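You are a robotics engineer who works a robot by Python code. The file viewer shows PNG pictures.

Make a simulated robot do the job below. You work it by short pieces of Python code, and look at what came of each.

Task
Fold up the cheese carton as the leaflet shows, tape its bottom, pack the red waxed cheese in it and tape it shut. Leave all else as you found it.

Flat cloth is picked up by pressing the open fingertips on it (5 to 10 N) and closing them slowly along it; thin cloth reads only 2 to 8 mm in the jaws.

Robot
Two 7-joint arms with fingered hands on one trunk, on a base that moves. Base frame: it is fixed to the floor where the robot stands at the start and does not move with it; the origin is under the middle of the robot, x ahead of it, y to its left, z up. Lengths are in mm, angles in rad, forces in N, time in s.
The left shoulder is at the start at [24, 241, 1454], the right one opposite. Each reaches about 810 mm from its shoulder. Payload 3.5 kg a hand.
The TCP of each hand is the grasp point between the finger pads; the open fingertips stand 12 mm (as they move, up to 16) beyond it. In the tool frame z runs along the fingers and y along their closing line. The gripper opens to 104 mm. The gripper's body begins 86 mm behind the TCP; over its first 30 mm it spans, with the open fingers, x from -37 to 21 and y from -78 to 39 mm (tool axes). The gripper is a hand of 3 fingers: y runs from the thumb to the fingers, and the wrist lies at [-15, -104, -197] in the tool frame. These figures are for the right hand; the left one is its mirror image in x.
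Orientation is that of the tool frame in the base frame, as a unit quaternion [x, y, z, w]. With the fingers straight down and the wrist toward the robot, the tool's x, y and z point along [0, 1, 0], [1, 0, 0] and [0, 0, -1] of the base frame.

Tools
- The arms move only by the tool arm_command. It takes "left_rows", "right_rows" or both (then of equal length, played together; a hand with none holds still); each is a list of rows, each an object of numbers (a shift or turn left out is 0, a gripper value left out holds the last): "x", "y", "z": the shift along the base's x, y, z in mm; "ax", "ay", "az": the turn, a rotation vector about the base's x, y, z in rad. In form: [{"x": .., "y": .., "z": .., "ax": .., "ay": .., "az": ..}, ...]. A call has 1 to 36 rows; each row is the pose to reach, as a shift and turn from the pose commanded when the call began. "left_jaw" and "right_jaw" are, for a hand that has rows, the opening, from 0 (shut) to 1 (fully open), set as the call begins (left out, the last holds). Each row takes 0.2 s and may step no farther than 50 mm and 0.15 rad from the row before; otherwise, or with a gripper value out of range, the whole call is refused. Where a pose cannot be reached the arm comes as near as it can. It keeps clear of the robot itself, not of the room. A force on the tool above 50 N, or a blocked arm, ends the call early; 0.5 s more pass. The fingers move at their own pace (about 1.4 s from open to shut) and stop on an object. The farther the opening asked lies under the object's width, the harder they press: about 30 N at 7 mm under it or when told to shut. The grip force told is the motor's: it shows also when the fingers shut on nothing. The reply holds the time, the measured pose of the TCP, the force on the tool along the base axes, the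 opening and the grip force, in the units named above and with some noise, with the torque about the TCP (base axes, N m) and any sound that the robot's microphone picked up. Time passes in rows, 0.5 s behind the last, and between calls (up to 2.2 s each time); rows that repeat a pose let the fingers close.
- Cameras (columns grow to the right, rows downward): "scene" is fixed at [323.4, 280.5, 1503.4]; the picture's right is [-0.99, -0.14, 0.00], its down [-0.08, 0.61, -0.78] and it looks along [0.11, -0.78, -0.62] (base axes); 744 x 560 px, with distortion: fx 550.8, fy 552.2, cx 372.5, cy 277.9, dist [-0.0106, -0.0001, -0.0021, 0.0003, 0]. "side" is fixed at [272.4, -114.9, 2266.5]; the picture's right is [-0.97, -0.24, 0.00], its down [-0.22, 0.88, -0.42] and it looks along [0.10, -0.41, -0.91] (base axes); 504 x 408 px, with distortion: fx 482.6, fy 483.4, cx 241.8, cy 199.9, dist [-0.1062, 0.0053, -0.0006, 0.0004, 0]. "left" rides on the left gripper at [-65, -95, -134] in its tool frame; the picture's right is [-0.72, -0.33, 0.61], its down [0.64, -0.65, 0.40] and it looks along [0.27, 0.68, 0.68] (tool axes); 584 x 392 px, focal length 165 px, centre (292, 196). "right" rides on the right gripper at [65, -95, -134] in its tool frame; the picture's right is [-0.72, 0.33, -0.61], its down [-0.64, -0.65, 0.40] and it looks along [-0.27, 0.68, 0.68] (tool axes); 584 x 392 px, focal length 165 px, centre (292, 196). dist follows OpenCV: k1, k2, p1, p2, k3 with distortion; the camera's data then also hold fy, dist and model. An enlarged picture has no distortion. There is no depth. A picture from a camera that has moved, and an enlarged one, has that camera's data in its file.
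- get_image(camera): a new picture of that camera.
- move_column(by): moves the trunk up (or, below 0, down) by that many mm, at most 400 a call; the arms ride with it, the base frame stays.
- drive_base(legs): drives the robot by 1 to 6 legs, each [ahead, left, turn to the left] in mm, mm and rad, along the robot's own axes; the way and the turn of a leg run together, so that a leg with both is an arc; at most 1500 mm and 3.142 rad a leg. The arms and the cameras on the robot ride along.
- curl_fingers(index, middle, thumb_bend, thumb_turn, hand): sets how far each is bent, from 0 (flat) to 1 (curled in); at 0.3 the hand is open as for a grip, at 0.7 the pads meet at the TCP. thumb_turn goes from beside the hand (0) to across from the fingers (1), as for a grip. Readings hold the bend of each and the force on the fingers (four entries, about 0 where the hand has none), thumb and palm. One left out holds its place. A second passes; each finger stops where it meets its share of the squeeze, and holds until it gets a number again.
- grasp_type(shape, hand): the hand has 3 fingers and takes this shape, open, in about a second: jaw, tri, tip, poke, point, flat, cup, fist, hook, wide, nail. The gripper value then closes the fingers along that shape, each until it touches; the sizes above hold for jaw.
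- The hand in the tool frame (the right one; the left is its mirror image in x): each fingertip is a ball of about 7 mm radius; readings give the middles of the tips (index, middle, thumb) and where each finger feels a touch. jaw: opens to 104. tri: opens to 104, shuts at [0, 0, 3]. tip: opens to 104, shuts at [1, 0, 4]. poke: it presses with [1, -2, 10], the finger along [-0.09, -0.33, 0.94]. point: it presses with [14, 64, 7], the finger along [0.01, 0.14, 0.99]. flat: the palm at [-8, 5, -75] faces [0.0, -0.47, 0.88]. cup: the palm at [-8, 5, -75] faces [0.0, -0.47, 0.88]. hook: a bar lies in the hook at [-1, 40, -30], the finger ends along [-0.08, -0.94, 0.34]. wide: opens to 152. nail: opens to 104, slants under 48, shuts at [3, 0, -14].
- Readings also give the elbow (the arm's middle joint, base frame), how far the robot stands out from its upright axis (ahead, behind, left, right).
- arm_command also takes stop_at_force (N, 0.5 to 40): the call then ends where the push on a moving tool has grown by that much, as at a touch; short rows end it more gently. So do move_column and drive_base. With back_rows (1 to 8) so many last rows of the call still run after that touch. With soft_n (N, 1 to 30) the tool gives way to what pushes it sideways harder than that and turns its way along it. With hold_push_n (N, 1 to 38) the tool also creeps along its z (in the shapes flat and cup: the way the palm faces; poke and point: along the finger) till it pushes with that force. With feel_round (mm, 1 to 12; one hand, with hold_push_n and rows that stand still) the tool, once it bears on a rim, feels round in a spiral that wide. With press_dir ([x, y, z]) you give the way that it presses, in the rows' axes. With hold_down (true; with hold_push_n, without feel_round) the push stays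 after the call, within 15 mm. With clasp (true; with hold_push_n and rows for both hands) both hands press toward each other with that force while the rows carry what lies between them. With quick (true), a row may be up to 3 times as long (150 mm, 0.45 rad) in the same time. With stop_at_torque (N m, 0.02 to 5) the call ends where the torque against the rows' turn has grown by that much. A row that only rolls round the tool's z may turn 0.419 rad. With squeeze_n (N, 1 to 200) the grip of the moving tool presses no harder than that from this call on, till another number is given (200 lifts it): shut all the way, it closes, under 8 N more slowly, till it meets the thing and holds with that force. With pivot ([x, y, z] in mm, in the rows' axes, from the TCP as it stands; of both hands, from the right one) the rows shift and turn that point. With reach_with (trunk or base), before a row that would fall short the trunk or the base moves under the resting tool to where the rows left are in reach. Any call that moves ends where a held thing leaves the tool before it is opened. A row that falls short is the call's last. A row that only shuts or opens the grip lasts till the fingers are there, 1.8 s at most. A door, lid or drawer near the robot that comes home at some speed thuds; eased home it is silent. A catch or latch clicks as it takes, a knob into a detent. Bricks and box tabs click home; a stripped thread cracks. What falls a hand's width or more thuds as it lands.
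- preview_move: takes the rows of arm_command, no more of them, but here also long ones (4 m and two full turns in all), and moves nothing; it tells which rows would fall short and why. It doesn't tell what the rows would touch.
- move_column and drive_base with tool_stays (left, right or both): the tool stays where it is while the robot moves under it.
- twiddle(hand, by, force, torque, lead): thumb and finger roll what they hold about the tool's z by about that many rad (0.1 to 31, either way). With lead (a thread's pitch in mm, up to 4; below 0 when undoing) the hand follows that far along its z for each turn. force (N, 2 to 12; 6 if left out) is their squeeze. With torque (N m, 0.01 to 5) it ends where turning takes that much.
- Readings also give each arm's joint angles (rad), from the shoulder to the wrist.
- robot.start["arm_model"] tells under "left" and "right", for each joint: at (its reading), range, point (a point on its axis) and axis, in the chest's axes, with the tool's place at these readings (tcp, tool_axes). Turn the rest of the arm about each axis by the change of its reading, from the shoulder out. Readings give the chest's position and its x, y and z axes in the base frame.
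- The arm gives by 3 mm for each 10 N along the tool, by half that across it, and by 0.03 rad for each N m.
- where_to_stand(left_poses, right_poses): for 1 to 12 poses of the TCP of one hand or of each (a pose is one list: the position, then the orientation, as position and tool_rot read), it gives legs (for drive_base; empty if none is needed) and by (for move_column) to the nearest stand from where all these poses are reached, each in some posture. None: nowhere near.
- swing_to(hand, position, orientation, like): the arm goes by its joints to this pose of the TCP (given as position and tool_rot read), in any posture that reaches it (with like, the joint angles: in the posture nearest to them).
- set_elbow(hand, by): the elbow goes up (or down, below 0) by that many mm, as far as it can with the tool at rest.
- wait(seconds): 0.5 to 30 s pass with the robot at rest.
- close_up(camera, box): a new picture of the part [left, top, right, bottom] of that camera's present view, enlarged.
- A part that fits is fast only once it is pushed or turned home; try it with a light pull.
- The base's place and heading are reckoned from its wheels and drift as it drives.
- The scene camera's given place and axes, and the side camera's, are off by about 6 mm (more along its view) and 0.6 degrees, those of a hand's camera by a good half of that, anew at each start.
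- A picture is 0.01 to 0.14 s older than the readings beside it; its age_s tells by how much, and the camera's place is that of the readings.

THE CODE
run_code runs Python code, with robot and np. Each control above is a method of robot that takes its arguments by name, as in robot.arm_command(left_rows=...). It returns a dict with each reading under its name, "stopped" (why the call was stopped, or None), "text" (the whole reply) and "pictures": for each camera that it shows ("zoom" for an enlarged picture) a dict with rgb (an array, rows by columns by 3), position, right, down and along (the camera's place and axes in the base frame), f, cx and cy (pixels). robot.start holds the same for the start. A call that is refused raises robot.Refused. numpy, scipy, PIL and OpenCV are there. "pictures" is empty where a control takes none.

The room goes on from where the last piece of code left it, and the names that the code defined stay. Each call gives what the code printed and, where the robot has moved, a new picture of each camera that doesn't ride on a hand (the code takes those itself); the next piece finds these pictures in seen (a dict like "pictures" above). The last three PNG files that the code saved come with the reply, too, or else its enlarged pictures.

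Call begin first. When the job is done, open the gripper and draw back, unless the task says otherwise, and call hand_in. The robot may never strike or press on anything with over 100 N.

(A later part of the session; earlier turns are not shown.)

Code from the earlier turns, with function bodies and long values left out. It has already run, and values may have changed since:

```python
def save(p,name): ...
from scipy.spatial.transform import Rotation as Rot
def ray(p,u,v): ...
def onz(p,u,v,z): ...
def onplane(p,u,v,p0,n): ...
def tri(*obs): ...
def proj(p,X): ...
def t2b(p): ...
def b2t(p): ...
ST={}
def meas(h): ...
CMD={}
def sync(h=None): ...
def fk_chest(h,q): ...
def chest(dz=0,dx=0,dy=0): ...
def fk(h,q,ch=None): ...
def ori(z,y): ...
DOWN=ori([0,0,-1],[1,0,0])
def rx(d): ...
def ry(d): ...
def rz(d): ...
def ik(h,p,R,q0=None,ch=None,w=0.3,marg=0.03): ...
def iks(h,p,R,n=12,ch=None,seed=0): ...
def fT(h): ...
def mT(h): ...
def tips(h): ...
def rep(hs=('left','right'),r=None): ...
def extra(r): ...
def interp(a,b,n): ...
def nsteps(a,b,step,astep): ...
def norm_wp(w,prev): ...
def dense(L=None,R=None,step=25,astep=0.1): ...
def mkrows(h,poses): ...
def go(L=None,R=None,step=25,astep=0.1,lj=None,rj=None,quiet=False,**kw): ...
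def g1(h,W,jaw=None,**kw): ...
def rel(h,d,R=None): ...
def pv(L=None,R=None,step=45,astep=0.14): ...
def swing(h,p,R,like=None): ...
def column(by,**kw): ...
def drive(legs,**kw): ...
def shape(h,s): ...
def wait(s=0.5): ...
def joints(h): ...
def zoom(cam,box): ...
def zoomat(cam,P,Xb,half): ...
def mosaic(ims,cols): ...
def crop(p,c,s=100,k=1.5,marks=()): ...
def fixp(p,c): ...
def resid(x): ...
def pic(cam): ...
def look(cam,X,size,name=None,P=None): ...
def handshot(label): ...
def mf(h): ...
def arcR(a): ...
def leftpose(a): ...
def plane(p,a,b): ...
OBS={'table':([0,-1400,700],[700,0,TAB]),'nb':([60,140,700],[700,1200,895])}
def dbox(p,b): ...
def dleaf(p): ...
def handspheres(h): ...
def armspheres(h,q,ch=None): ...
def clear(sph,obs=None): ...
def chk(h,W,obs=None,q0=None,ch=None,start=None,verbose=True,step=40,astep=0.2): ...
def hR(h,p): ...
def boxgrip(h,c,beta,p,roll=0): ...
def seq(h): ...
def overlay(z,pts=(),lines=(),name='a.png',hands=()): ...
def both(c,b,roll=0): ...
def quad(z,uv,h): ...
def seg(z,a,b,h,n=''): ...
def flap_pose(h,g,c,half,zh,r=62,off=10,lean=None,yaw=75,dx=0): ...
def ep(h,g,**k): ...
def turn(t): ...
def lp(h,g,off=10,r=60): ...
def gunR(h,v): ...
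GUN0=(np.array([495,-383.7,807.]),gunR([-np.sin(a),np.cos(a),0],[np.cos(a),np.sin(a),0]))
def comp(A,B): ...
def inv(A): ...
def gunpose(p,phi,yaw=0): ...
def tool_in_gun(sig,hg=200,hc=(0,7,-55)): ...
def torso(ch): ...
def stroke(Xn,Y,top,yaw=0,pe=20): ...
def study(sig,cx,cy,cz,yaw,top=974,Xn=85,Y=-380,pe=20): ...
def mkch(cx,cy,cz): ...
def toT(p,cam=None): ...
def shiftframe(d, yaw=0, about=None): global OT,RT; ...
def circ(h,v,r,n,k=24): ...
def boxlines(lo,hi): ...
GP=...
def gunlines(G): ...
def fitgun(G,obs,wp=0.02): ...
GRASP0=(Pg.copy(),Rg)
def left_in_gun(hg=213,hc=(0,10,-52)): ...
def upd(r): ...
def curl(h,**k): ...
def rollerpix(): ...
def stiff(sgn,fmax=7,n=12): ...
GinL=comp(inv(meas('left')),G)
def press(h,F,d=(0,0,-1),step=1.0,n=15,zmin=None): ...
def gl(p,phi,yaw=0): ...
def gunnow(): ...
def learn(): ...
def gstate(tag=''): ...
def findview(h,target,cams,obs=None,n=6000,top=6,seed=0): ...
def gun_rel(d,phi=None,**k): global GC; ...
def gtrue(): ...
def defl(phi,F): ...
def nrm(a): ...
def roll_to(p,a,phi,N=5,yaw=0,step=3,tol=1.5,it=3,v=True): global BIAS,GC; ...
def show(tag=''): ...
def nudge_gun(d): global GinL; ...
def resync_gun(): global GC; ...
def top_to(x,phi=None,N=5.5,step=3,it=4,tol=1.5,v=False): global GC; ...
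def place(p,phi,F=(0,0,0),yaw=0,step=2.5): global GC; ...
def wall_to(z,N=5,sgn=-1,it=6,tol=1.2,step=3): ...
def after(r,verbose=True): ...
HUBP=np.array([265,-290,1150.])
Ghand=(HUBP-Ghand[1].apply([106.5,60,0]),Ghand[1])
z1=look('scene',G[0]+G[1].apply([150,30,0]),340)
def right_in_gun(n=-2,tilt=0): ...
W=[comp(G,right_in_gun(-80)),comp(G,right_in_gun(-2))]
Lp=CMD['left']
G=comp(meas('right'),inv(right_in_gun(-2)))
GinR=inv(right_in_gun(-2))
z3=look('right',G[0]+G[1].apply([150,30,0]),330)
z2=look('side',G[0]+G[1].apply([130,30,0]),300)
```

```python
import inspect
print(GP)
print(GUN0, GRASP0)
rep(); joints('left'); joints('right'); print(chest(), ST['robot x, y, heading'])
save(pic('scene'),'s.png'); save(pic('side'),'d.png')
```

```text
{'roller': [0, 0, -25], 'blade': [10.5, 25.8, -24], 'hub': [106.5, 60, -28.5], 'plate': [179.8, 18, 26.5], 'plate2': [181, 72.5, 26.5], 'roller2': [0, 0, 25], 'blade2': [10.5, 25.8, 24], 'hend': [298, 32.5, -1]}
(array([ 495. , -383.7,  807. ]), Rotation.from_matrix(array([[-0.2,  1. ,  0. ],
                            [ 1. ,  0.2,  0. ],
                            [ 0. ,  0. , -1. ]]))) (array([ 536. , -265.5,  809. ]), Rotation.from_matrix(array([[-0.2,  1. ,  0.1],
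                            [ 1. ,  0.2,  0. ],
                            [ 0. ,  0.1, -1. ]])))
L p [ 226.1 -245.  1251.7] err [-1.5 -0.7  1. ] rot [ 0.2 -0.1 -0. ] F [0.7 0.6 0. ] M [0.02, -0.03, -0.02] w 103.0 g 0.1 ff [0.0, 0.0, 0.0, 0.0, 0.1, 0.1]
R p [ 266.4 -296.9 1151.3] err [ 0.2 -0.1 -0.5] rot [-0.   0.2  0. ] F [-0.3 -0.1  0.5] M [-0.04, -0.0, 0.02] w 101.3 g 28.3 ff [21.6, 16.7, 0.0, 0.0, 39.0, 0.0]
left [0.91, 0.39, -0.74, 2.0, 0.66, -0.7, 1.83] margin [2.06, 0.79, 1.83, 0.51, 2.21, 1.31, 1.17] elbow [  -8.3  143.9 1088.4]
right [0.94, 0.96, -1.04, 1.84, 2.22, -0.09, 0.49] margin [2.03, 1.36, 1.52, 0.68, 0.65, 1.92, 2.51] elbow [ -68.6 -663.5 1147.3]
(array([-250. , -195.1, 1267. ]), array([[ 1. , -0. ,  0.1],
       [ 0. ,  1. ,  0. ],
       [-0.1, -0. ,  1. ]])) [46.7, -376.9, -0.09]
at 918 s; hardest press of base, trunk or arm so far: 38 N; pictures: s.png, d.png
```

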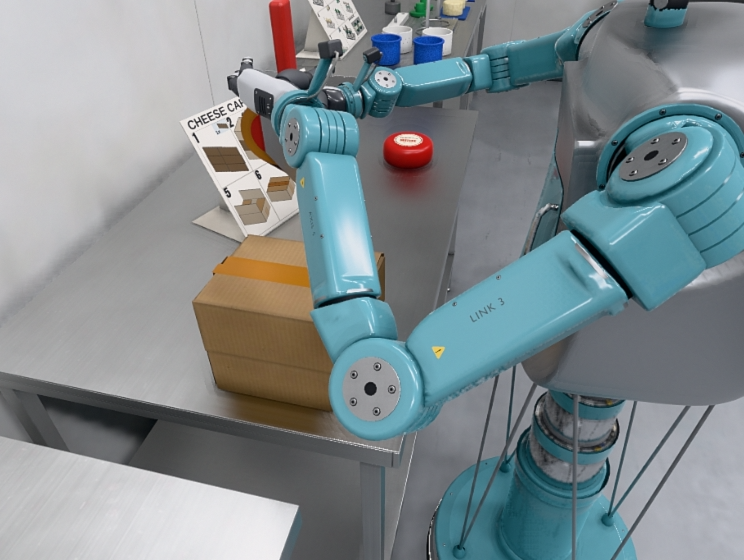

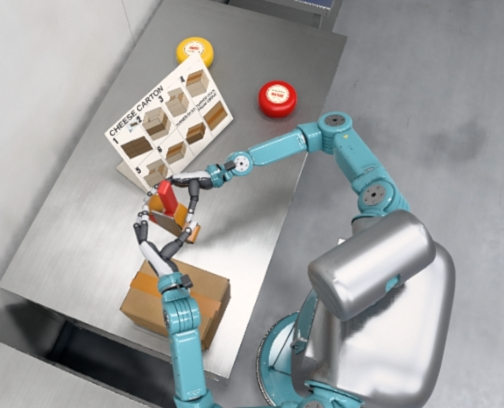

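```python
print(OBS)
print(CMD['left'][1].as_matrix().round(2))
W=[rel('left',[-20,110,0]),rel('left',[-60,230,-10])]
chk('left',W)
go(L=W,step=30)
shape('left','jaw')
z=look('scene',[328,-140,950],160,'a.png')
z2=look('side',[250,-140,950],350,'b.png')
```

```text
{'table': ([0, -1400, 700], [700, 0, 779.3]), 'nb': ([60, 140, 700], [700, 1200, 895])}
[[ 0.  1.  0.]
 [ 0.  0. -1.]
 [-1.  0. -0.]]
l [ 207.6 -134.3 1250.7] err 0.0 marg 0.37 j4 [(152, 'elbow', 'nb'), (191, 'fore', 'nb')] elb [ -67.  252. 1118.]
l [ 167.6  -14.3 1240.7] err 0.0 marg 0.33 j4 [(221, 'elbow', 'nb'), (231, 'fore', 'nb')] elb [-173.  318. 1148.]
L p [ 164.5  -14.4 1242.6] err [-3.1 -0.1  1.9] rot [ 0.3 -0.2 -0. ] F [ 0.1  0.  -0.3] M [-0.0, 0.01, 0.0] w 103.0 g 0.0 ff [0.0, 0.1, 0.1, 0.1, 0.0, 0.0]
at 921 s; hardest press of base, trunk or arm so far: 38 N; pictures: scene, side, a.png, b.png
```

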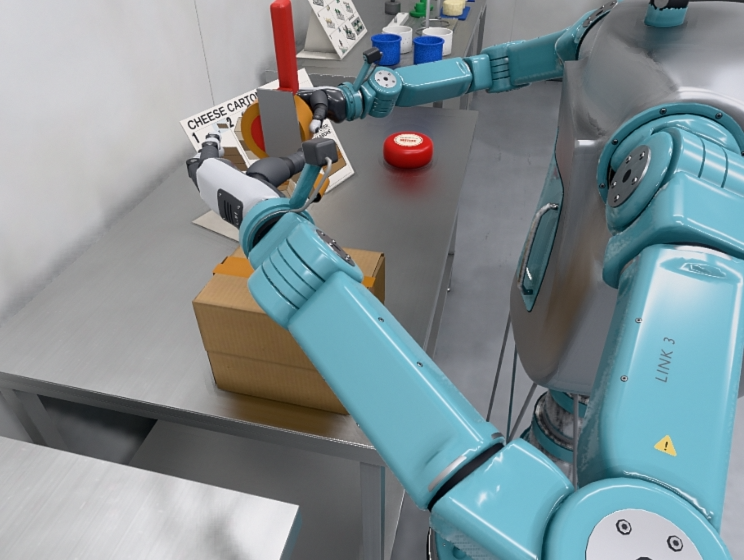

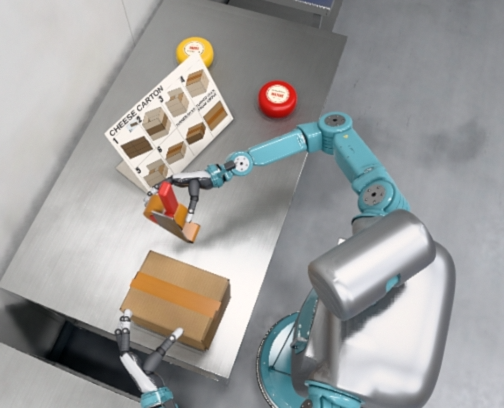

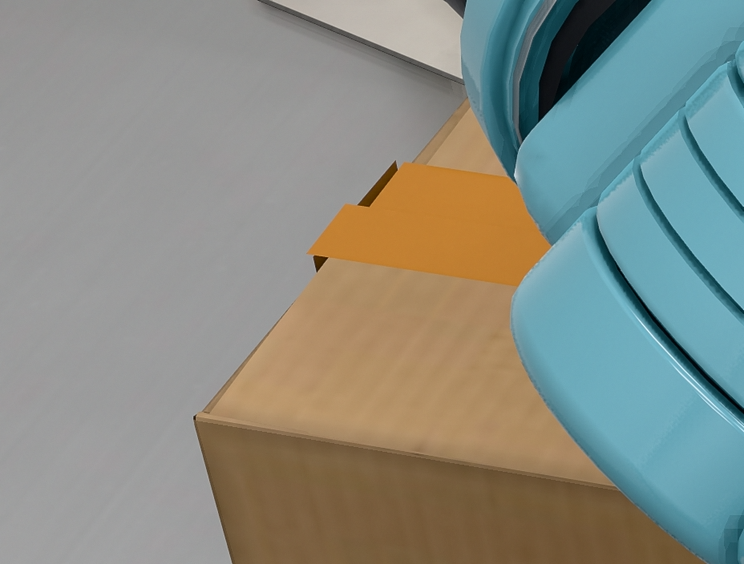

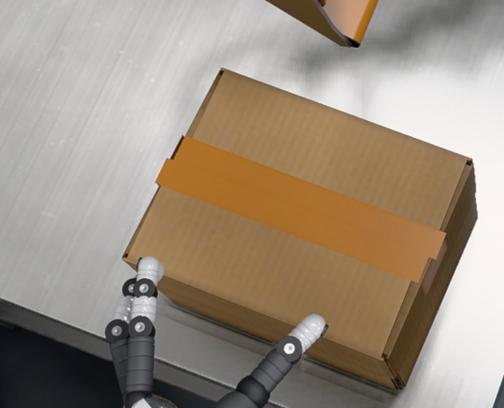

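```python
print(CMD['right'][1].as_matrix().round(2))
YT=-45
Rt=rz(YT)*DOWN
G=comp((np.array([150,-660,809.]),Rt),GinR)
for k in GP: print(k,(G[0]+G[1].apply(GP[k])).round())
W=[([220,-450,1130],rx(-35)*CMD['right'][1]),([170,-600,1020],rz(-15)*rx(7)*DOWN),([150,-660,900],rz(YT)*rx(7)*DOWN),([150,-660,809],Rt)]
chk('right',W)
pv(R=W)
```

```text
[[-0.   1.   0.1]
 [ 0.  -0.1  1. ]
 [ 1.   0.  -0. ]]
roller [  32. -693.  832.]
blade [  58. -704.  831.]
hub [ 150. -660.  836.]
plate [ 172. -578.  780.]
plate2 [ 212. -616.  780.]
roller2 [  32. -693.  782.]
blade2 [  58. -704.  783.]
hend [ 266. -505.  808.]
r [ 220. -450. 1130.] err 0.0 marg 0.57 j4 [(311, 'knuck', 'leaflet'), (321, 'wrist', 'table')] elb [-151. -728. 1245.]
r [ 170. -600. 1020.] err 0.0 marg 0.42 j4 [(285, 'knuck', 'leaflet'), (298, 'knuck', 'table')] elb [-188. -736. 1257.]
r [ 150. -660.  900.] err 0.0 marg 0.55 j4 [(178, 'knuck', 'table'), (194, 'palm', 'table')] elb [-168. -730. 1227.]
r [ 150. -660.  809.] err 0.0 marg 0.80 j4 [(88, 'knuck', 'table'), (105, 'palm', 'table')] elb [-127. -707. 1177.]
PV 18 every row is in reach
right fingertips at the last pose, as now bent (base frame): [[472.0, -926.0, 811.0], [459.0, -936.0, 806.0], [394.0, -839.0, 808.0]]
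at 921 s; hardest press of base, trunk or arm so far: 38 N; pictures: scene, side
```

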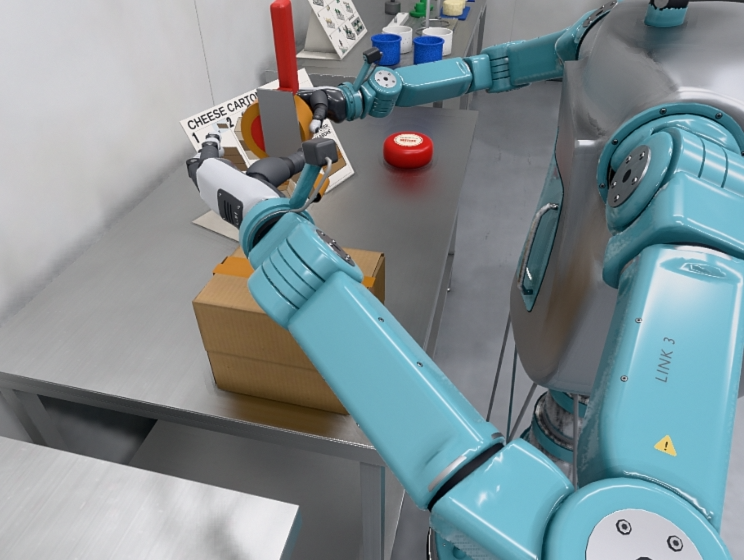

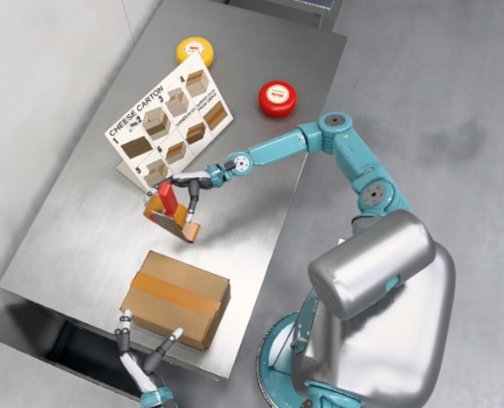

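```python
HT=np.array([180,-690,809.])
W=[([220,-450,1130],rx(-35)*CMD['right'][1]),([190,-610,1020],rz(-15)*rx(7)*DOWN),(HT+[0,0,60],rz(YT)*rx(7)*DOWN)]
go(R=W,step=20,astep=0.07)
wait(.5); print(mf('right'),mT('right'))
G=comp(meas('right'),GinR)
z=look('scene',G[0]+G[1].apply([140,40,0]),330); overlay(z,lines=gunlines(G),name='a.png')
z2=look('side',G[0]+G[1].apply([140,40,0]),380); overlay(z2,lines=gunlines(G),name='b.png')
```

```text
R p [ 179.1 -691.2  869.1] err [-0.9 -1.2  0.1] rot [0.  0.1 0.1] F [-0.5 -0.   0.2] M [-0.06, 0.02, 0.0] w 101.2 g 28.0 ff [21.4, 16.5, 0.0, 0.0, 37.9, 0.1]
[ 0.  -0.1  0.1] [-0.  0. -0.]
at 929 s; hardest press of base, trunk or arm so far: 38 N; pictures: scene, side, a.png, b.png
```

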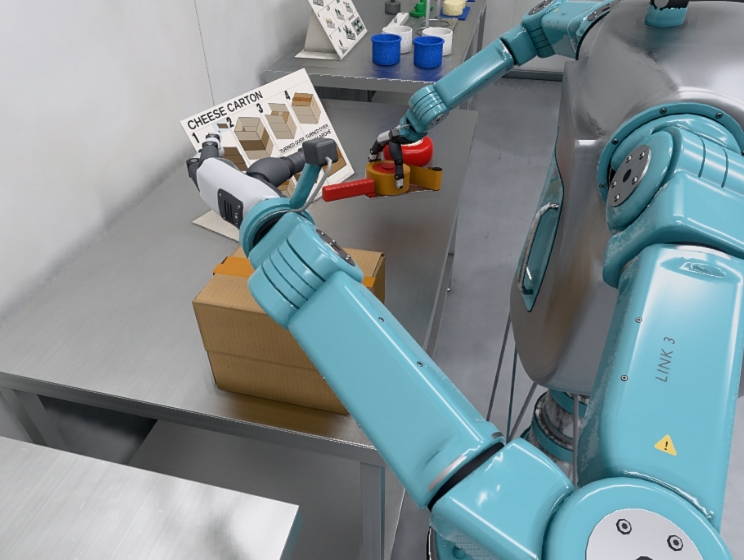

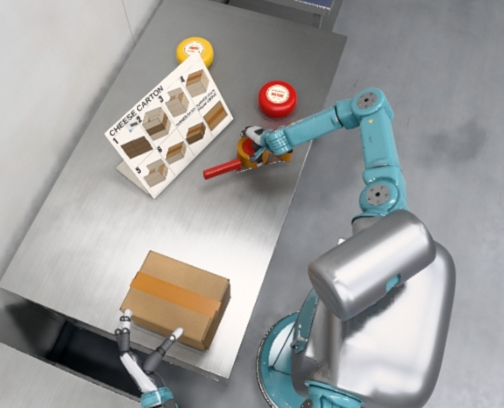

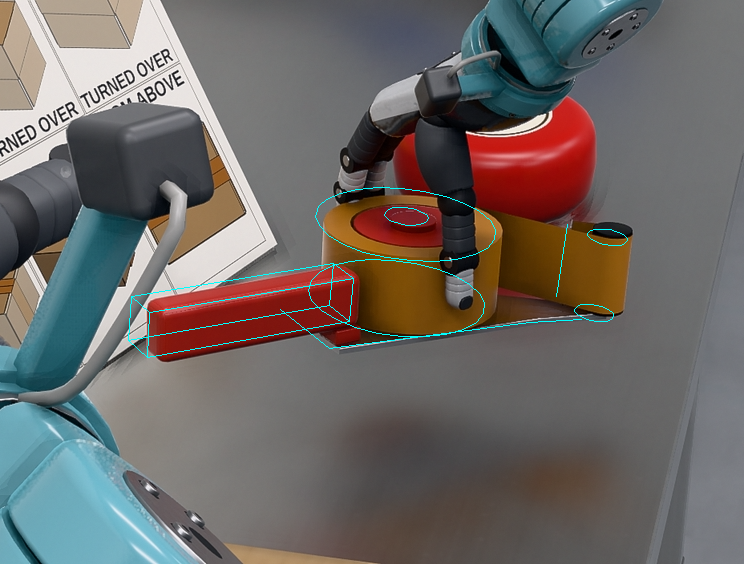

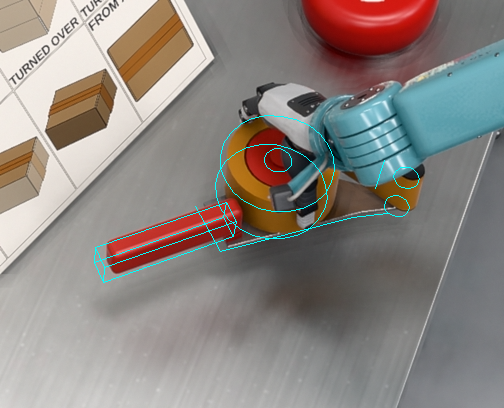

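```python
Rp=rz(YT)*rx(3)*DOWN
go(R=[(HT+[0,0,14],Rp)],step=10)
go(R=[(HT+[0,0,-4],Rp)],step=1.5,stop_at_force=5)
wait(.5); print(mf('right'),mT('right'))
G=comp(meas('right'),GinR)
z=look('scene',G[0]+G[1].apply([140,40,0]),330); overlay(z,lines=gunlines(G),name='a.png')
```

```text
R p [ 179.6 -692.   824.1] err [-0.4 -2.   1.1] rot [-0.2 -0.1  0. ] F [-0.5 -0.   0. ] M [-0.07, 0.01, 0.0] w 101.2 g 27.6 ff [21.2, 16.8, 0.1, 0.1, 38.2, 0.1]
  !! stopped in row 8 (right hand): the force on the tool changed by as much as was asked; the commanded pose now lies on the row's line, as far along as the tool got
  STOPPED stopped in row 8 (right hand): the force on the tool changed by as much as was asked; the commanded pose now lies on the row's line, as far along as the tool got
R p [ 178.8 -689.4  818. ] err [0. 0. 0.] rot [0. 0. 0.] F [ 0.6 -0.   0.8] M [-0.15, -0.01, 0.05] w 101.2 g 28.5 ff [21.4, 17.0, 0.0, 0.0, 38.2, 0.0]
[1.6 0.2 0.4] [-0.2  0.   0. ]
at 933 s; hardest press of base, trunk or arm so far: 38 N; pictures: scene, side, a.png
```

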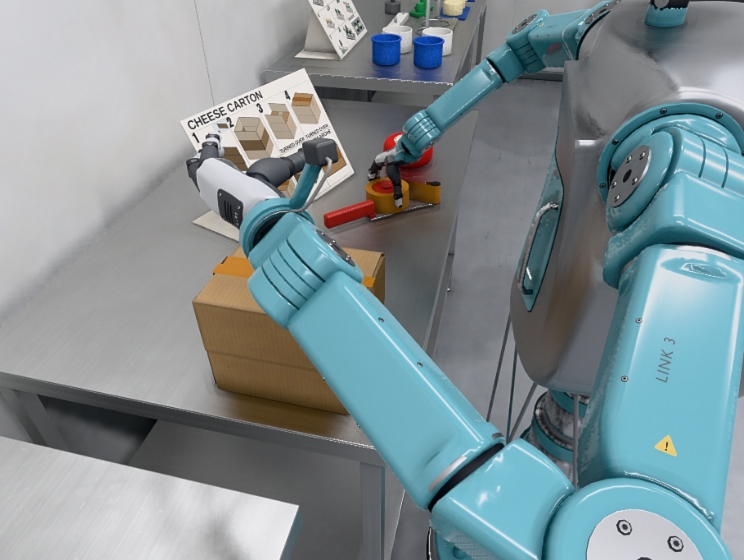

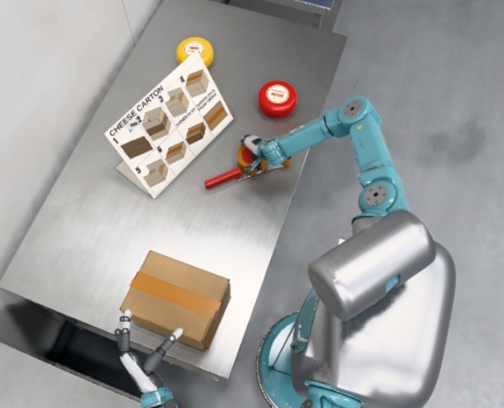

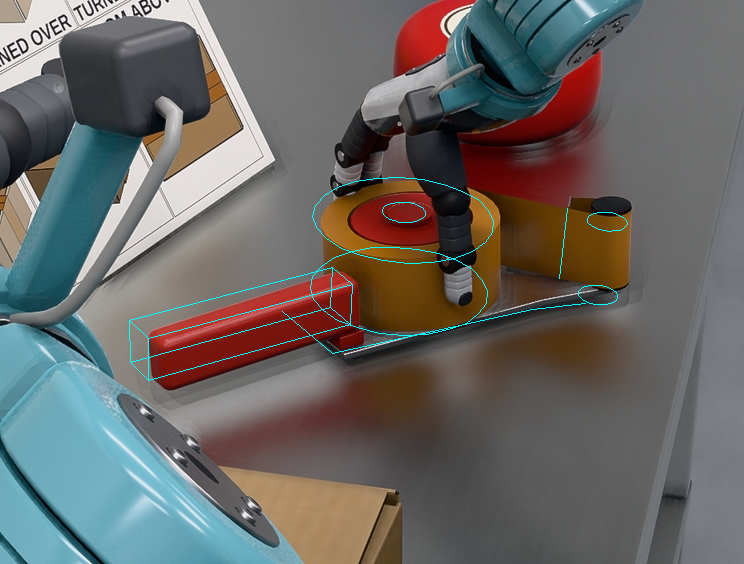

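```python
for dz,a in [(6,5),(3,6),(1,6.5),(-0.5,6.5)]:
    go(R=[(HT+[0,0,dz],rz(YT)*rx(a)*DOWN)],step=1.5,astep=0.02,quiet=True); wait(.5)
    print(dz,a,meas('right')[0],mf('right'),mT('right').round(2).tolist())
    if mf('right')[2]>7: break
z=look('scene',G[0]+G[1].apply([140,40,0]),330,'a.png')
```

```text
6 5 [ 179.3 -689.9  817.9] [0.3 2.  6.3] [-0.27, 0.05, 0.01]
3 6 [ 180.6 -689.2  819.4] [-2.2  3.1 12.7] [-0.26, 0.08, -0.05]
at 935 s; hardest press of base, trunk or arm so far: 38 N; pictures: scene, side, a.png
```

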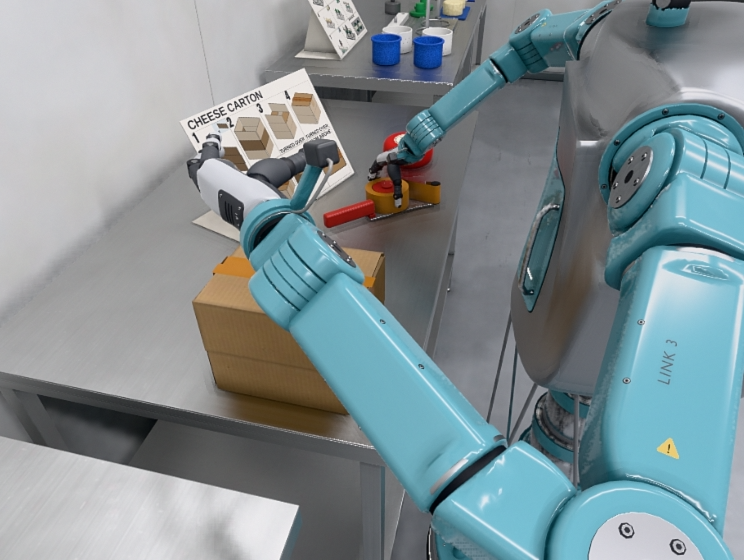

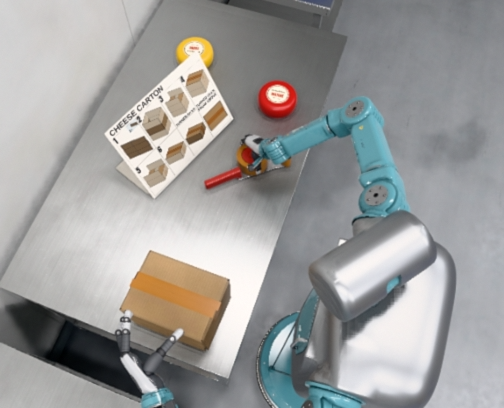

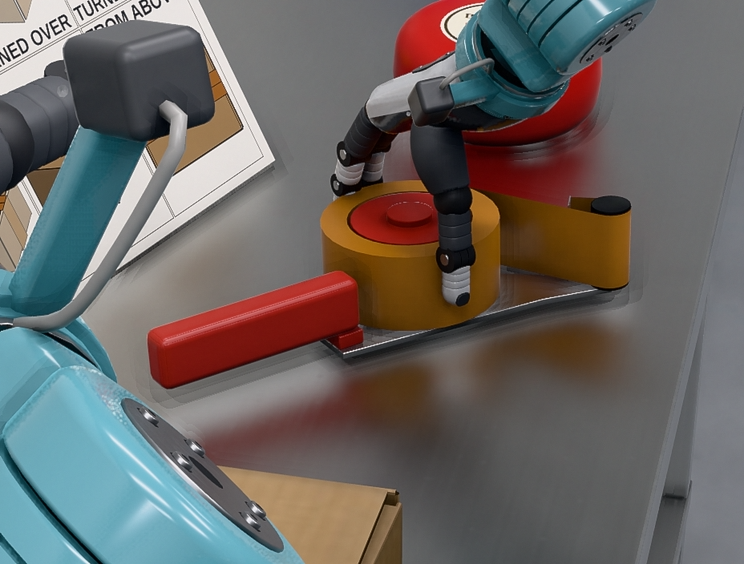

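```python
go(R=[(HT+[0,0,7.5],rz(YT)*rx(4)*DOWN)],step=1.5,astep=0.02); wait(.5); print(mf('right'))
go(R=[None]*1+[rel('right',[0,0,0])]*4,rj=1.0)
go(R=[rel('right',[0,0,40]),rel('right',[-20,0,160])],step=15)
zs=look('scene',[180,-650,800],330,'a.png'); zd=look('side',[180,-650,800],380,'b.png')
```

```text
R p [ 180.6 -689.6  819.8] err [0.6 0.4 3.3] rot [ 0.2  0.2 -0.3] F [-0.4  2.3  5.9] M [-0.11, 0.07, -0.02] w 100.6 g 28.2 ff [21.3, 15.2, 0.0, 0.1, 39.3, 0.0]
[0.2 1.6 4.2]
R p [ 180.  -692.1  816.3] err [-0.  -2.1 -0.2] rot [ 0.2  0.2 -0.3] F [-0.  -0.9  0.1] M [0.01, 0.0, 0.0] w 151.0 g 0.1 ff [0.1, 0.1, 0.1, 0.0, 0.1, 0.0]
R p [ 160.8 -691.   976.2] err [ 0.8 -1.  -0.3] rot [ 0.1  0.1 -0.3] F [ 0.2  0.5 -0.1] M [-0.01, 0.01, 0.03] w 151.0 g 0.1 ff [0.0, 0.0, 0.0, 0.1, 0.0, 0.0]
at 943 s; hardest press of base, trunk or arm so far: 38 N; pictures: scene, side, a.png, b.png
```

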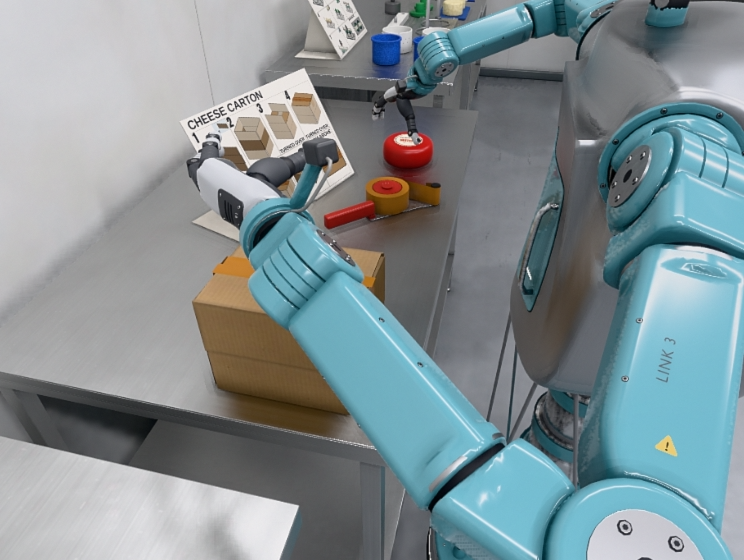

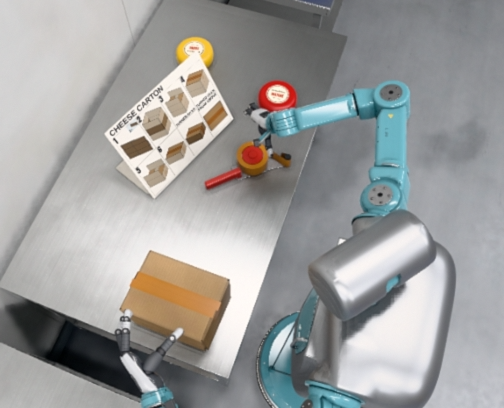

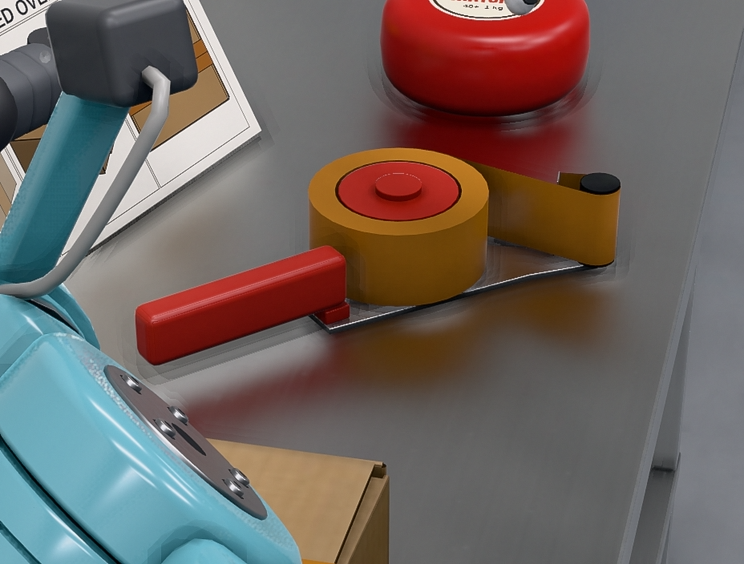

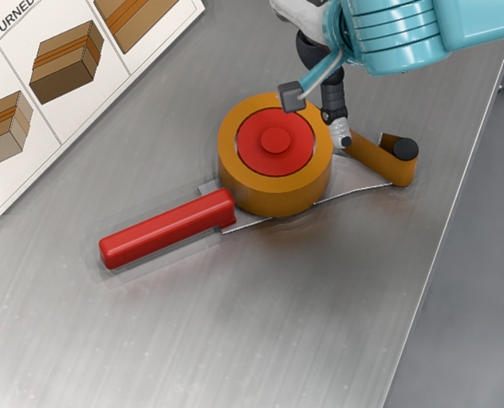

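```python
hub,res=tri((zs,398,186),(zd,275,140)); rol,res2=tri((zs,600,182),(zd,405,149)); print(hub,res,rol,res2)
print(onz(zs,398,186,836),onz(zd,275,140,836),onz(zs,600,182,832),onz(zd,405,149,832))
print(GinL[0],GinL[1].as_matrix().round(2), inv(GinL)[0])
def mkch2(cx,cy,cz,hd):
    c,Rm=mkch(cx,cy,cz); return (c,Rot.from_rotvec([0,0,hd]).as_matrix()@Rm)
R0={'left':ori([0,-1,0],[1,0,0]),'right':ori([0,1,0],[1,0,0])}
def cl(h,c,al,half=93.5+14,yaw=0):
    s=1 if h=='left' else -1
    return (np.array(c,float)+rz(yaw).apply([0,s*half,0]),rz(yaw)*ry(al)*R0[h])
for cz in [1267,1200,1150]:
  ch=mkch(-250,-270,cz); print('--- chest',cz)
  for h in ['left','right']:
    c=np.array([203,-270,924.])
    s0=cl(h,c,0); sols=iks(h,*s0,n=6,ch=ch)
    print(h,[(np.round(s[0],1).tolist(),round(s[2],2)) for s in sols[:3]])
    q=sols[0][0]
    W=[cl(h,[203,-270,990],0),cl(h,[203,-270,990],45),cl(h,[203,-270,960],90),cl(h,[203,-270,902],90),cl(h,[203,-270,902],0,130),cl(h,[203,-270,930],45),cl(h,[203,-270,900],90),cl(h,[180,-270,831],90)]
    chk(h,W,q0=q,ch=ch,start=s0)
```

```text
[ 176.2 -703.4  835.6] [0.0, 0.0] [  59.4 -734.7  836.1] [0.0, 0.0]
[ 176.1 -702.7  836. ] [ 176.1 -703.2  836. ] [  60.2 -742.2  832. ] [  59.8 -737.1  832. ]
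[208.5 -29.5 -51.1] [[-1.  0.  0.]
 [ 0.  1.  0.]
 [-0.  0. -1.]] [207.1  29.3 -56.4]
--- chest 1267
left [([0.2, 0.4, -0.3, 1.3, 2.2, -0.8, -0.3], np.float64(0.67)), ([1.1, 0.7, -2.0, 1.3, 1.2, 0.9, 1.6], np.float64(0.54)), ([0.3, 0.6, -0.7, 1.3, -0.4, 0.6, 2.5], np.float64(0.47))]
l [ 203.  -162.5  990. ] err 0.0 marg 0.73 j5 [(54, 'wrist', 'nb'), (58, 'fore', 'nb')] elb [-169.  113. 1005.]
l [ 203.  -162.5  990. ] err 0.0 marg 0.75 j4 [(82, 'fore', 'nb'), (84, 'wrist', 'nb')] elb [-106.  195. 1104.]
l [ 203.  -162.5  960. ] err 0.0 marg 0.89 j5 [(129, 'knuck', 'table'), (137, 'wrist', 'nb')] elb [ -53.  167. 1118.]
l [ 203.  -162.5  902. ] err 0.0 marg 0.88 j5 [(71, 'knuck', 'table'), (91, 'wrist', 'nb')] elb [ -54.  147. 1093.]
l [ 203. -140.  902.] err 0.0 marg 0.64 j5 [(21, 'wrist', 'nb'), (31, 'fore', 'nb')] elb [-162.   72.  988.]
l [ 203.  -162.5  930. ] err 0.0 marg 0.92 j4 [(29, 'wrist', 'nb'), (35, 'fore', 'nb')] elb [-117.  168. 1065.]
l [ 203.  -162.5  900. ] err 0.0 marg 0.92 j5 [(69, 'knuck', 'table'), (90, 'wrist', 'nb')] elb [ -57.  143. 1087.]
l [ 180.  -162.5  831. ] err 0.0 marg 0.91 j5 [(0, 'knuck', 'table'), (37, 'palm', 'table')] elb [ -70.  124. 1059.]
right [([0.8, 0.8, -1.5, 1.3, 0.7, 0.7, 1.8], np.float64(1.09)), ([1.1, 0.7, -2.0, 1.3, 1.2, 0.9, 1.6], np.float64(0.54)), ([0.3, 0.6, -0.7, 1.4, -0.4, 0.6, 2.5], np.float64(0.46))]
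r [ 203.  -377.5  990. ] err 0.0 marg 0.90 j4 [(101, 'wrist', 'table'), (118, 'w2', 'table')] elb [ -87. -731. 1114.]
r [ 203.  -377.5  990. ] err 0.0 marg 0.28 j7 [(154, 'wrist', 'table'), (165, 'w2', 'table')] elb [ -31. -736. 1226.]
r [ 203.  -377.5  960. ] err 65.1 marg 0.03 j7 [(128, 'knuck', 'table'), (164, 'palm', 'table')] elb [  11. -694. 1278.]
r [ 203.  -377.5  902. ] err 63.5 marg 0.03 j7 [(74, 'knuck', 'table'), (109, 'palm', 'table')] elb [  22. -677. 1240.]
r [ 203. -400.  902.] err 38.5 marg 0.60 j3 [(46, 'wrist', 'table'), (63, 'w2', 'table')] elb [ -41. -690. 1111.]
r [ 203.  -377.5  930. ] err 0.0 marg 0.26 j3 [(73, 'wrist', 'table'), (84, 'w2', 'table')] elb [  -7. -707. 1205.]
r [ 203.  -377.5  900. ] err 62.5 marg 0.03 j3 [(72, 'knuck', 'table'), (107, 'palm', 'table')] elb [  22. -676. 1238.]
r [ 180.  -377.5  831. ] err 58.5 marg 0.03 j7 [(6, 'knuck', 'table'), (42, 'palm', 'table')] elb [  22. -660. 1190.]
--- chest 1200
left [([0.2, 0.5, -0.4, 1.6, 2.1, -0.6, -0.0], np.float64(0.74)), ([1.2, 0.9, -2.0, 1.6, 1.2, 0.7, 1.5], np.float64(0.61)), ([0.2, 0.1, 0.1, 1.6, -1.6, 1.0, -3.0], np.float64(0.03))]
l [ 203.  -162.5  990. ] err 0.0 marg 0.70 j4 [(46, 'fore', 'nb'), (53, 'fore', 'nb')] elb [-156.  152.  967.]
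l [ 203.  -162.5  990. ] err 0.0 marg 0.61 j4 [(70, 'fore', 'nb'), (74, 'fore', 'nb')] elb [-101.  208. 1061.]
l [ 203.  -162.5  960. ] err 0.0 marg 0.90 j4 [(117, 'fore', 'nb'), (126, 'fore', 'nb')] elb [ -52.  179. 1069.]
l [ 203.  -162.5  902. ] err 0.0 marg 0.93 j5 [(71, 'knuck', 'table'), (80, 'fore', 'nb')] elb [ -56.  167. 1046.]
l [ 203. -140.  902.] err 0.0 marg 0.74 j5 [(21, 'wrist', 'nb'), (25, 'fore', 'nb')] elb [-174.  101.  930.]
l [ 203.  -162.5  930. ] err 0.0 marg 0.73 j4 [(25, 'fore', 'nb'), (29, 'wrist', 'nb')] elb [-117.  184. 1015.]
l [ 203.  -162.5  900. ] err 0.0 marg 0.89 j6 [(67, 'fore', 'nb'), (80, 'fore', 'nb')] elb [ -62.  159. 1031.]
l [ 180.  -162.5  831. ] err 0.0 marg 0.97 j6 [(0, 'knuck', 'table'), (30, 'fore', 'nb')] elb [ -80.  150. 1006.]
right [([0.9, 0.9, -1.4, 1.6, 0.8, 0.5, 1.8], np.float64(0.9)), ([1.2, 0.9, -2.0, 1.6, 1.2, 0.7, 1.5], np.float64(0.61)), ([0.2, 0.1, 0.1, 1.6, -1.6, 1.0, -3.0], np.float64(0.03))]
r [ 203.  -377.5  990. ] err 0.0 marg 0.70 j4 [(101, 'wrist', 'table'), (118, 'w2', 'table')] elb [ -93. -752. 1076.]
r [ 203.  -377.5  990. ] err 0.0 marg 0.22 j7 [(154, 'wrist', 'table'), (165, 'w2', 'table')] elb [ -36. -742. 1216.]
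r [ 203.  -377.5  960. ] err 70.5 marg 0.03 j7 [(125, 'knuck', 'table'), (161, 'palm', 'table')] elb [  -8. -709. 1251.]
r [ 203.  -377.5  902. ] err 67.9 marg 0.03 j7 [(70, 'knuck', 'table'), (105, 'palm', 'table')] elb [   8. -696. 1216.]
r [ 203. -400.  902.] err 43.5 marg 0.65 j3 [(46, 'wrist', 'table'), (63, 'w2', 'table')] elb [ -52. -728. 1083.]
r [ 203.  -377.5  930. ] err 0.0 marg 0.22 j3 [(73, 'wrist', 'table'), (84, 'w2', 'table')] elb [ -19. -727. 1183.]
r [ 203.  -377.5  900. ] err 65.6 marg 0.03 j7 [(68, 'knuck', 'table'), (103, 'palm', 'table')] elb [   9. -696. 1215.]
r [ 180.  -377.5  831. ] err 60.3 marg 0.03 j7 [(2, 'knuck', 'table'), (38, 'palm', 'table')] elb [  16. -685. 1169.]
--- chest 1150
left [([0.3, 0.6, -0.4, 1.8, 2.1, -0.5, 0.2], np.float64(0.74)), ([1.4, 0.9, -2.1, 1.8, 1.3, 0.6, 1.5], np.float64(0.5)), ([0.3, -0.2, 0.4, 1.8, -1.9, 1.4, -2.9], np.float64(0.15))]
l [ 203.  -162.5  990. ] err 0.0 marg 0.58 j4 [(36, 'fore', 'nb'), (38, 'fore', 'nb')] elb [-139.  180.  949.]
l [ 203.  -162.5  990. ] err 0.0 marg 0.53 j4 [(58, 'fore', 'nb'), (69, 'fore', 'nb')] elb [ -97.  211. 1020.]
l [ 203.  -162.5  960. ] err 0.0 marg 0.82 j6 [(91, 'fore', 'nb'), (104, 'fore', 'nb')] elb [ -48.  181. 1029.]
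l [ 203.  -162.5  902. ] err 0.0 marg 0.88 j6 [(58, 'fore', 'nb'), (63, 'fore', 'nb')] elb [ -55.  174. 1007.]
l [ 203. -140.  902.] err 0.0 marg 0.82 j5 [(16, 'fore', 'nb'), (25, 'wrist', 'nb')] elb [-173.  123.  892.]
l [ 203.  -162.5  930. ] err 0.0 marg 0.62 j4 [(19, 'fore', 'nb'), (29, 'wrist', 'nb')] elb [-115.  188.  971.]
l [ 203.  -162.5  900. ] err 0.0 marg 0.79 j6 [(44, 'fore', 'nb'), (55, 'fore', 'nb')] elb [-60. 163. 986.]
l [ 180.  -162.5  831. ] err 0.0 marg 0.89 j6 [(0, 'knuck', 'table'), (12, 'fore', 'nb')] elb [-84. 160. 962.]
right [([0.9, 1.0, -1.4, 1.8, 0.8, 0.4, 1.8], np.float64(0.74)), ([1.4, 0.9, -2.1, 1.8, 1.3, 0.6, 1.5], np.float64(0.5)), ([0.3, -0.2, 0.4, 1.8, -1.9, 1.4, -2.9], np.float64(0.15))]
r [ 203.  -377.5  990. ] err 0.0 marg 0.58 j4 [(101, 'wrist', 'table'), (118, 'w2', 'table')] elb [ -96. -763. 1047.]
r [ 203.  -377.5  990. ] err 0.0 marg 0.06 j3 [(154, 'wrist', 'table'), (165, 'w2', 'table')] elb [ -42. -739. 1214.]
r [ 203.  -377.5  960. ] err 76.0 marg 0.03 j3 [(122, 'knuck', 'table'), (158, 'palm', 'table')] elb [ -25. -717. 1229.]
r [ 203.  -377.5  902. ] err 72.7 marg 0.03 j3 [(68, 'knuck', 'table'), (103, 'palm', 'table')] elb [  -5. -708. 1196.]
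r [ 203. -400.  902.] err 49.1 marg 0.79 j3 [(46, 'wrist', 'table'), (63, 'w2', 'table')] elb [ -71. -749. 1049.]
r [ 203.  -377.5  930. ] err 0.0 marg 0.18 j3 [(73, 'wrist', 'table'), (84, 'w2', 'table')] elb [ -30. -737. 1167.]
r [ 203.  -377.5  900. ] err 69.6 marg 0.03 j7 [(66, 'knuck', 'table'), (101, 'palm', 'table')] elb [  -5. -707. 1195.]
r [ 180.  -377.5  831. ] err 63.6 marg 0.03 j7 [(0, 'knuck', 'table'), (35, 'palm', 'table')] elb [   6. -700. 1151.]
at 943 s; hardest press of base, trunk or arm so far: 38 N; pictures: none, as the robot has not moved
```

```python
for cz,cx in [(1267,-250),(1220,-250),(1180,-250)]:
  ch=mkch(cx,-290,cz); print('--- chest',cz)
  for h in ['left','right']:
    a0=-25
    s0=cl(h,[190,-290,924],a0); q,e=ik(h,*s0,np.array([0.2,0.4,-0.3,1.3,2.2,-0.8,-0.3]),ch); print(q.round(2).tolist(),e,clear(armspheres(h,q,ch)))
    W=[cl(h,[190,-290,990],a0),cl(h,[190,-290,990],a0+60),cl(h,[170,-290,980],a0+120),cl(h,[150,-290,930],a0+150),cl(h,[150,-290,900],a0+180),cl(h,[150,-290,835],a0+180)]
    q,_,_,_=chk(h,W,q0=q,ch=ch,start=s0); print(q.round(2).tolist())
```

```text
--- chest 1267
[0.25, 0.22, -0.14, 1.11, 2.31, -1.1, -0.87] 0.000830324419631597 [(26, 'wrist', 'table'), (57, 'w2', 'table')]
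l [ 190.  -182.5  990. ] err 0.0 marg 0.59 j5 [(59, 'wrist', 'table'), (64, 'wrist', 'nb')] elb [-173.   36.  980.]
l [ 190.  -182.5  990. ] err 0.0 marg 0.70 j4 [(74, 'wrist', 'nb'), (81, 'fore', 'nb')] elb [-118.  182. 1105.]
l [ 170.  -182.5  980. ] err 0.0 marg 0.81 j5 [(138, 'wrist', 'nb'), (140, 'fore', 'nb')] elb [ -61.  171. 1143.]
l [ 150.  -182.5  930. ] err 0.0 marg 0.61 j5 [(104, 'knuck', 'table'), (118, 'wrist', 'nb')] elb [ -37.  134. 1120.]
l [ 150.  -182.5  900. ] err 0.0 marg 0.29 j6 [(78, 'cam', 'table'), (78, 'wrist', 'nb')] elb [  -1.   56. 1097.]
l [ 150.  -182.5  835. ] err 12.8 marg 0.16 j4 [(24, 'cam', 'table'), (27, 'knuck', 'table')] elb [   6.  -16. 1078.]
[0.97, 0.2, -1.39, 0.2, 2.38, -1.81, 1.97]
[0.25, 0.22, -0.14, 1.11, 2.31, -1.1, -0.87] 0.0008291970194323231 [(25, 'wrist', 'table'), (56, 'fore', 'table')]
r [ 190.  -397.5  990. ] err 0.0 marg 0.59 j5 [(58, 'wrist', 'table'), (83, 'fore', 'table')] elb [-173. -616.  980.]
r [ 190.  -397.5  990. ] err 0.0 marg 0.70 j4 [(107, 'wrist', 'table'), (123, 'fore', 'table')] elb [-118. -762. 1105.]
r [ 170.  -397.5  980. ] err 0.0 marg 0.81 j5 [(149, 'knuck', 'table'), (186, 'palm', 'table')] elb [ -61. -750. 1143.]
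r [ 150.  -397.5  930. ] err 0.0 marg 0.61 j5 [(104, 'knuck', 'table'), (138, 'palm', 'table')] elb [ -37. -713. 1120.]
r [ 150.  -397.5  900. ] err 0.0 marg 0.29 j6 [(78, 'cam', 'table'), (85, 'knuck', 'table')] elb [  -1. -635. 1097.]
r [ 150.  -397.5  835. ] err 12.9 marg 0.16 j4 [(25, 'cam', 'table'), (27, 'knuck', 'table')] elb [   6. -564. 1078.]
[0.97, 0.2, -1.41, 0.2, 2.39, -1.81, 1.97]
--- chest 1220
[0.21, 0.27, -0.14, 1.36, 2.27, -0.97, -0.71] 0.0004174552666552375 [(26, 'wrist', 'table'), (48, 'fore', 'table')]
l [ 190.  -182.5  990. ] err 0.0 marg 0.63 j5 [(59, 'wrist', 'table'), (64, 'wrist', 'nb')] elb [-175.   53.  938.]
l [ 190.  -182.5  990. ] err 0.0 marg 0.58 j4 [(73, 'fore', 'nb'), (74, 'wrist', 'nb')] elb [-110.  197. 1090.]
l [ 170.  -182.5  980. ] err 0.0 marg 0.79 j4 [(133, 'fore', 'nb'), (136, 'fore', 'nb')] elb [ -60.  180. 1117.]
l [ 150.  -182.5  930. ] err 0.0 marg 0.59 j5 [(104, 'knuck', 'table'), (117, 'fore', 'nb')] elb [ -38.  149. 1094.]
l [ 150.  -182.5  900. ] err 0.0 marg 0.36 j6 [(78, 'cam', 'table'), (78, 'wrist', 'nb')] elb [  -7.   91. 1070.]
l [ 150.  -182.5  835. ] err 0.0 marg 0.25 j6 [(13, 'cam', 'table'), (20, 'knuck', 'table')] elb [   4.   34. 1044.]
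[1.02, 0.37, -1.38, 0.55, 2.42, -1.76, 2.15]
[0.21, 0.27, -0.14, 1.36, 2.27, -0.97, -0.71] 0.00041730707820234044 [(25, 'wrist', 'table'), (47, 'fore', 'table')]
r [ 190.  -397.5  990. ] err 0.0 marg 0.63 j5 [(58, 'wrist', 'table'), (73, 'fore', 'table')] elb [-175. -633.  938.]
r [ 190.  -397.5  990. ] err 0.0 marg 0.58 j4 [(107, 'wrist', 'table'), (112, 'fore', 'table')] elb [-110. -777. 1090.]
r [ 170.  -397.5  980. ] err 0.0 marg 0.79 j4 [(149, 'knuck', 'table'), (186, 'palm', 'table')] elb [ -60. -760. 1116.]
r [ 150.  -397.5  930. ] err 0.0 marg 0.59 j5 [(104, 'knuck', 'table'), (138, 'palm', 'table')] elb [ -38. -729. 1094.]
r [ 150.  -397.5  900. ] err 0.0 marg 0.36 j6 [(78, 'cam', 'table'), (85, 'knuck', 'table')] elb [  -7. -671. 1069.]
r [ 150.  -397.5  835. ] err 0.0 marg 0.24 j6 [(13, 'cam', 'table'), (20, 'knuck', 'table')] elb [   4. -614. 1044.]
[1.02, 0.37, -1.37, 0.55, 2.42, -1.76, 2.14]
--- chest 1180
[0.21, 0.32, -0.15, 1.52, 2.24, -0.87, -0.58] 0.00022772352282156663 [(26, 'wrist', 'table'), (42, 'fore', 'table')]
l [ 190.  -182.5  990. ] err 0.0 marg 0.67 j5 [(59, 'wrist', 'table'), (64, 'wrist', 'nb')] elb [-171.   70.  905.]
l [ 190.  -182.5  990. ] err 0.0 marg 0.51 j4 [(67, 'fore', 'nb'), (70, 'fore', 'nb')] elb [-106.  206. 1073.]
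l [ 170.  -182.5  980. ] err 0.0 marg 0.73 j4 [(124, 'fore', 'nb'), (132, 'fore', 'nb')] elb [ -58.  185. 1092.]
l [ 150.  -182.5  930. ] err 0.0 marg 0.57 j5 [(104, 'knuck', 'table'), (106, 'fore', 'nb')] elb [ -38.  159. 1070.]
l [ 150.  -182.5  900. ] err 0.0 marg 0.36 j5 [(73, 'fore', 'nb'), (76, 'fore', 'nb')] elb [  -9.  111. 1046.]
l [ 150.  -182.5  835. ] err 0.0 marg 0.33 j6 [(13, 'cam', 'table'), (20, 'knuck', 'table')] elb [  -4.   75. 1020.]
[1.06, 0.52, -1.36, 0.85, 2.45, -1.68, 2.3]
[0.21, 0.32, -0.15, 1.52, 2.24, -0.87, -0.58] 0.00022782006778828876 [(25, 'wrist', 'table'), (39, 'fore', 'table')]
r [ 190.  -397.5  990. ] err 0.0 marg 0.67 j5 [(58, 'wrist', 'table'), (61, 'fore', 'table')] elb [-171. -650.  905.]
r [ 190.  -397.5  990. ] err 0.0 marg 0.51 j4 [(100, 'fore', 'table'), (107, 'wrist', 'table')] elb [-106. -786. 1073.]
r [ 170.  -397.5  980. ] err 0.0 marg 0.73 j4 [(149, 'knuck', 'table'), (186, 'palm', 'table')] elb [ -58. -765. 1092.]
r [ 150.  -397.5  930. ] err 0.0 marg 0.57 j5 [(104, 'knuck', 'table'), (138, 'palm', 'table')] elb [ -38. -739. 1070.]
r [ 150.  -397.5  900. ] err 0.0 marg 0.36 j5 [(78, 'cam', 'table'), (85, 'knuck', 'table')] elb [  -9. -691. 1046.]
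r [ 150.  -397.5  835. ] err 0.0 marg 0.33 j6 [(13, 'cam', 'table'), (20, 'knuck', 'table')] elb [  -4. -655. 1020.]
[1.06, 0.52, -1.36, 0.85, 2.45, -1.68, 2.3]
at 943 s; hardest press of base, trunk or arm so far: 38 N; pictures: none, as the robot has not moved
```

```python
GT=fitgun(comp((np.array([176,-703,809.]),rz(YT)*DOWN),GinR),[(zs,'hub',(398,186)),(zd,'hub',(275,140)),(zs,'roller',(600,182)),(zd,'roller',(405,149))],wp=0.1)
hubT=np.array([176.1,-703,807]); rolT=np.array([59.6,-737,807])
a=np.degrees(np.arctan2(*(hubT-rolT)[1::-1]))+np.degrees(np.arctan2(60,106.5)); print('handle azimuth',a)
def dseg(c,A,B):
    t=np.clip((c-A)@(B-A)/((B-A)@(B-A)),0,1); return np.linalg.norm(c-A-t*(B-A))
GT=comp((hubT+[0,0,2],rz(a-90)*DOWN),GinR)
hA=GT[0]+GT[1].apply([166,32.5,-1]); hB=GT[0]+GT[1].apply([290,32.5,-1]); print(hA,hB)
GUNOBS={'handle':lambda c: dseg(c,hA,hB)-20,'roll':([hubT[0]-54,hubT[1]-54,779],[hubT[0]+54,hubT[1]+54,838])}
RP=ori([0,-0.707,-0.707],[1,0,0])
W=[([203,20,1100],RP),([203,-5,915],RP),([203,-148,915],RP)]
chk('left',W)
go(L=W[:2],step=25)
print(tips('left'))
go(L=W[2:],step=6)
wait(.5); print(mf('left'))
go(L=[([203,-110,925],RP),([190,-60,1000],RP)],step=20)
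zd=look('side',[203,-250,950],420,'b.png')
```

```text
fit shift [0.2 0.  3.2] rot [-0.4  1.3 -0.1] res [-0.6 -0.1 -0.7  0.   0.5  0.3  0.8 -0.2]
handle azimuth 45.66569984720287
[ 198.  -641.2  808. ] [ 284.7 -552.5  808. ]
l [ 203.   20. 1100.] err 0.0 marg 0.49 j4 [(246, 'knuck', 'nb'), (249, 'palm', 'nb')] elb [-134.  317. 1176.]
l [203.  -5. 915.] err 0.0 marg 0.74 j4 [(75, 'w2', 'nb'), (79, 'w3', 'nb')] elb [-140.  281. 1100.]
l [ 203. -148.  915.] err 0.0 marg 0.69 j4 [(88, 'w2', 'nb'), (90, 'wrist', 'nb')] elb [-111.  187. 1028.]
L p [199.9  -6.6 918.3] err [-3.1 -1.6  3.3] rot [ 0.5 -0.1 -0.1] F [ 0.5 -0.8  0.2] M [-0.03, 0.01, 0.03] w 98.0 g 0.0 ff [0.1, 0.0, 0.0, 0.0, 0.0, 0.0]
[[257.8 -12.5 920.6]
 [259.1  -1.1 907.9]
 [140.9  -8.1 917.9]]
L p [ 199.1 -149.4  918.1] err [-3.9 -1.4  3.1] rot [ 0.5 -0.1 -0.1] F [-0.2  0.2 -0.5] M [0.03, 0.0, -0.02] w 95.5 g 0.1 ff [0.2, 0.1, 0.1, 0.0, 0.1, 0.0]
[-0.1  0.   0.2]
L p [ 187.4  -61.1 1002.7] err [-2.6 -1.1  2.7] rot [ 0.5 -0.1 -0.1] F [ 0.8 -0.7 -0.1] M [-0.02, -0.03, 0.01] w 95.5 g 0.1 ff [0.0, 0.0, 0.0, 0.0, 0.0, 0.1]
at 955 s; hardest press of base, trunk or arm so far: 38 N; pictures: scene, side, b.png
```

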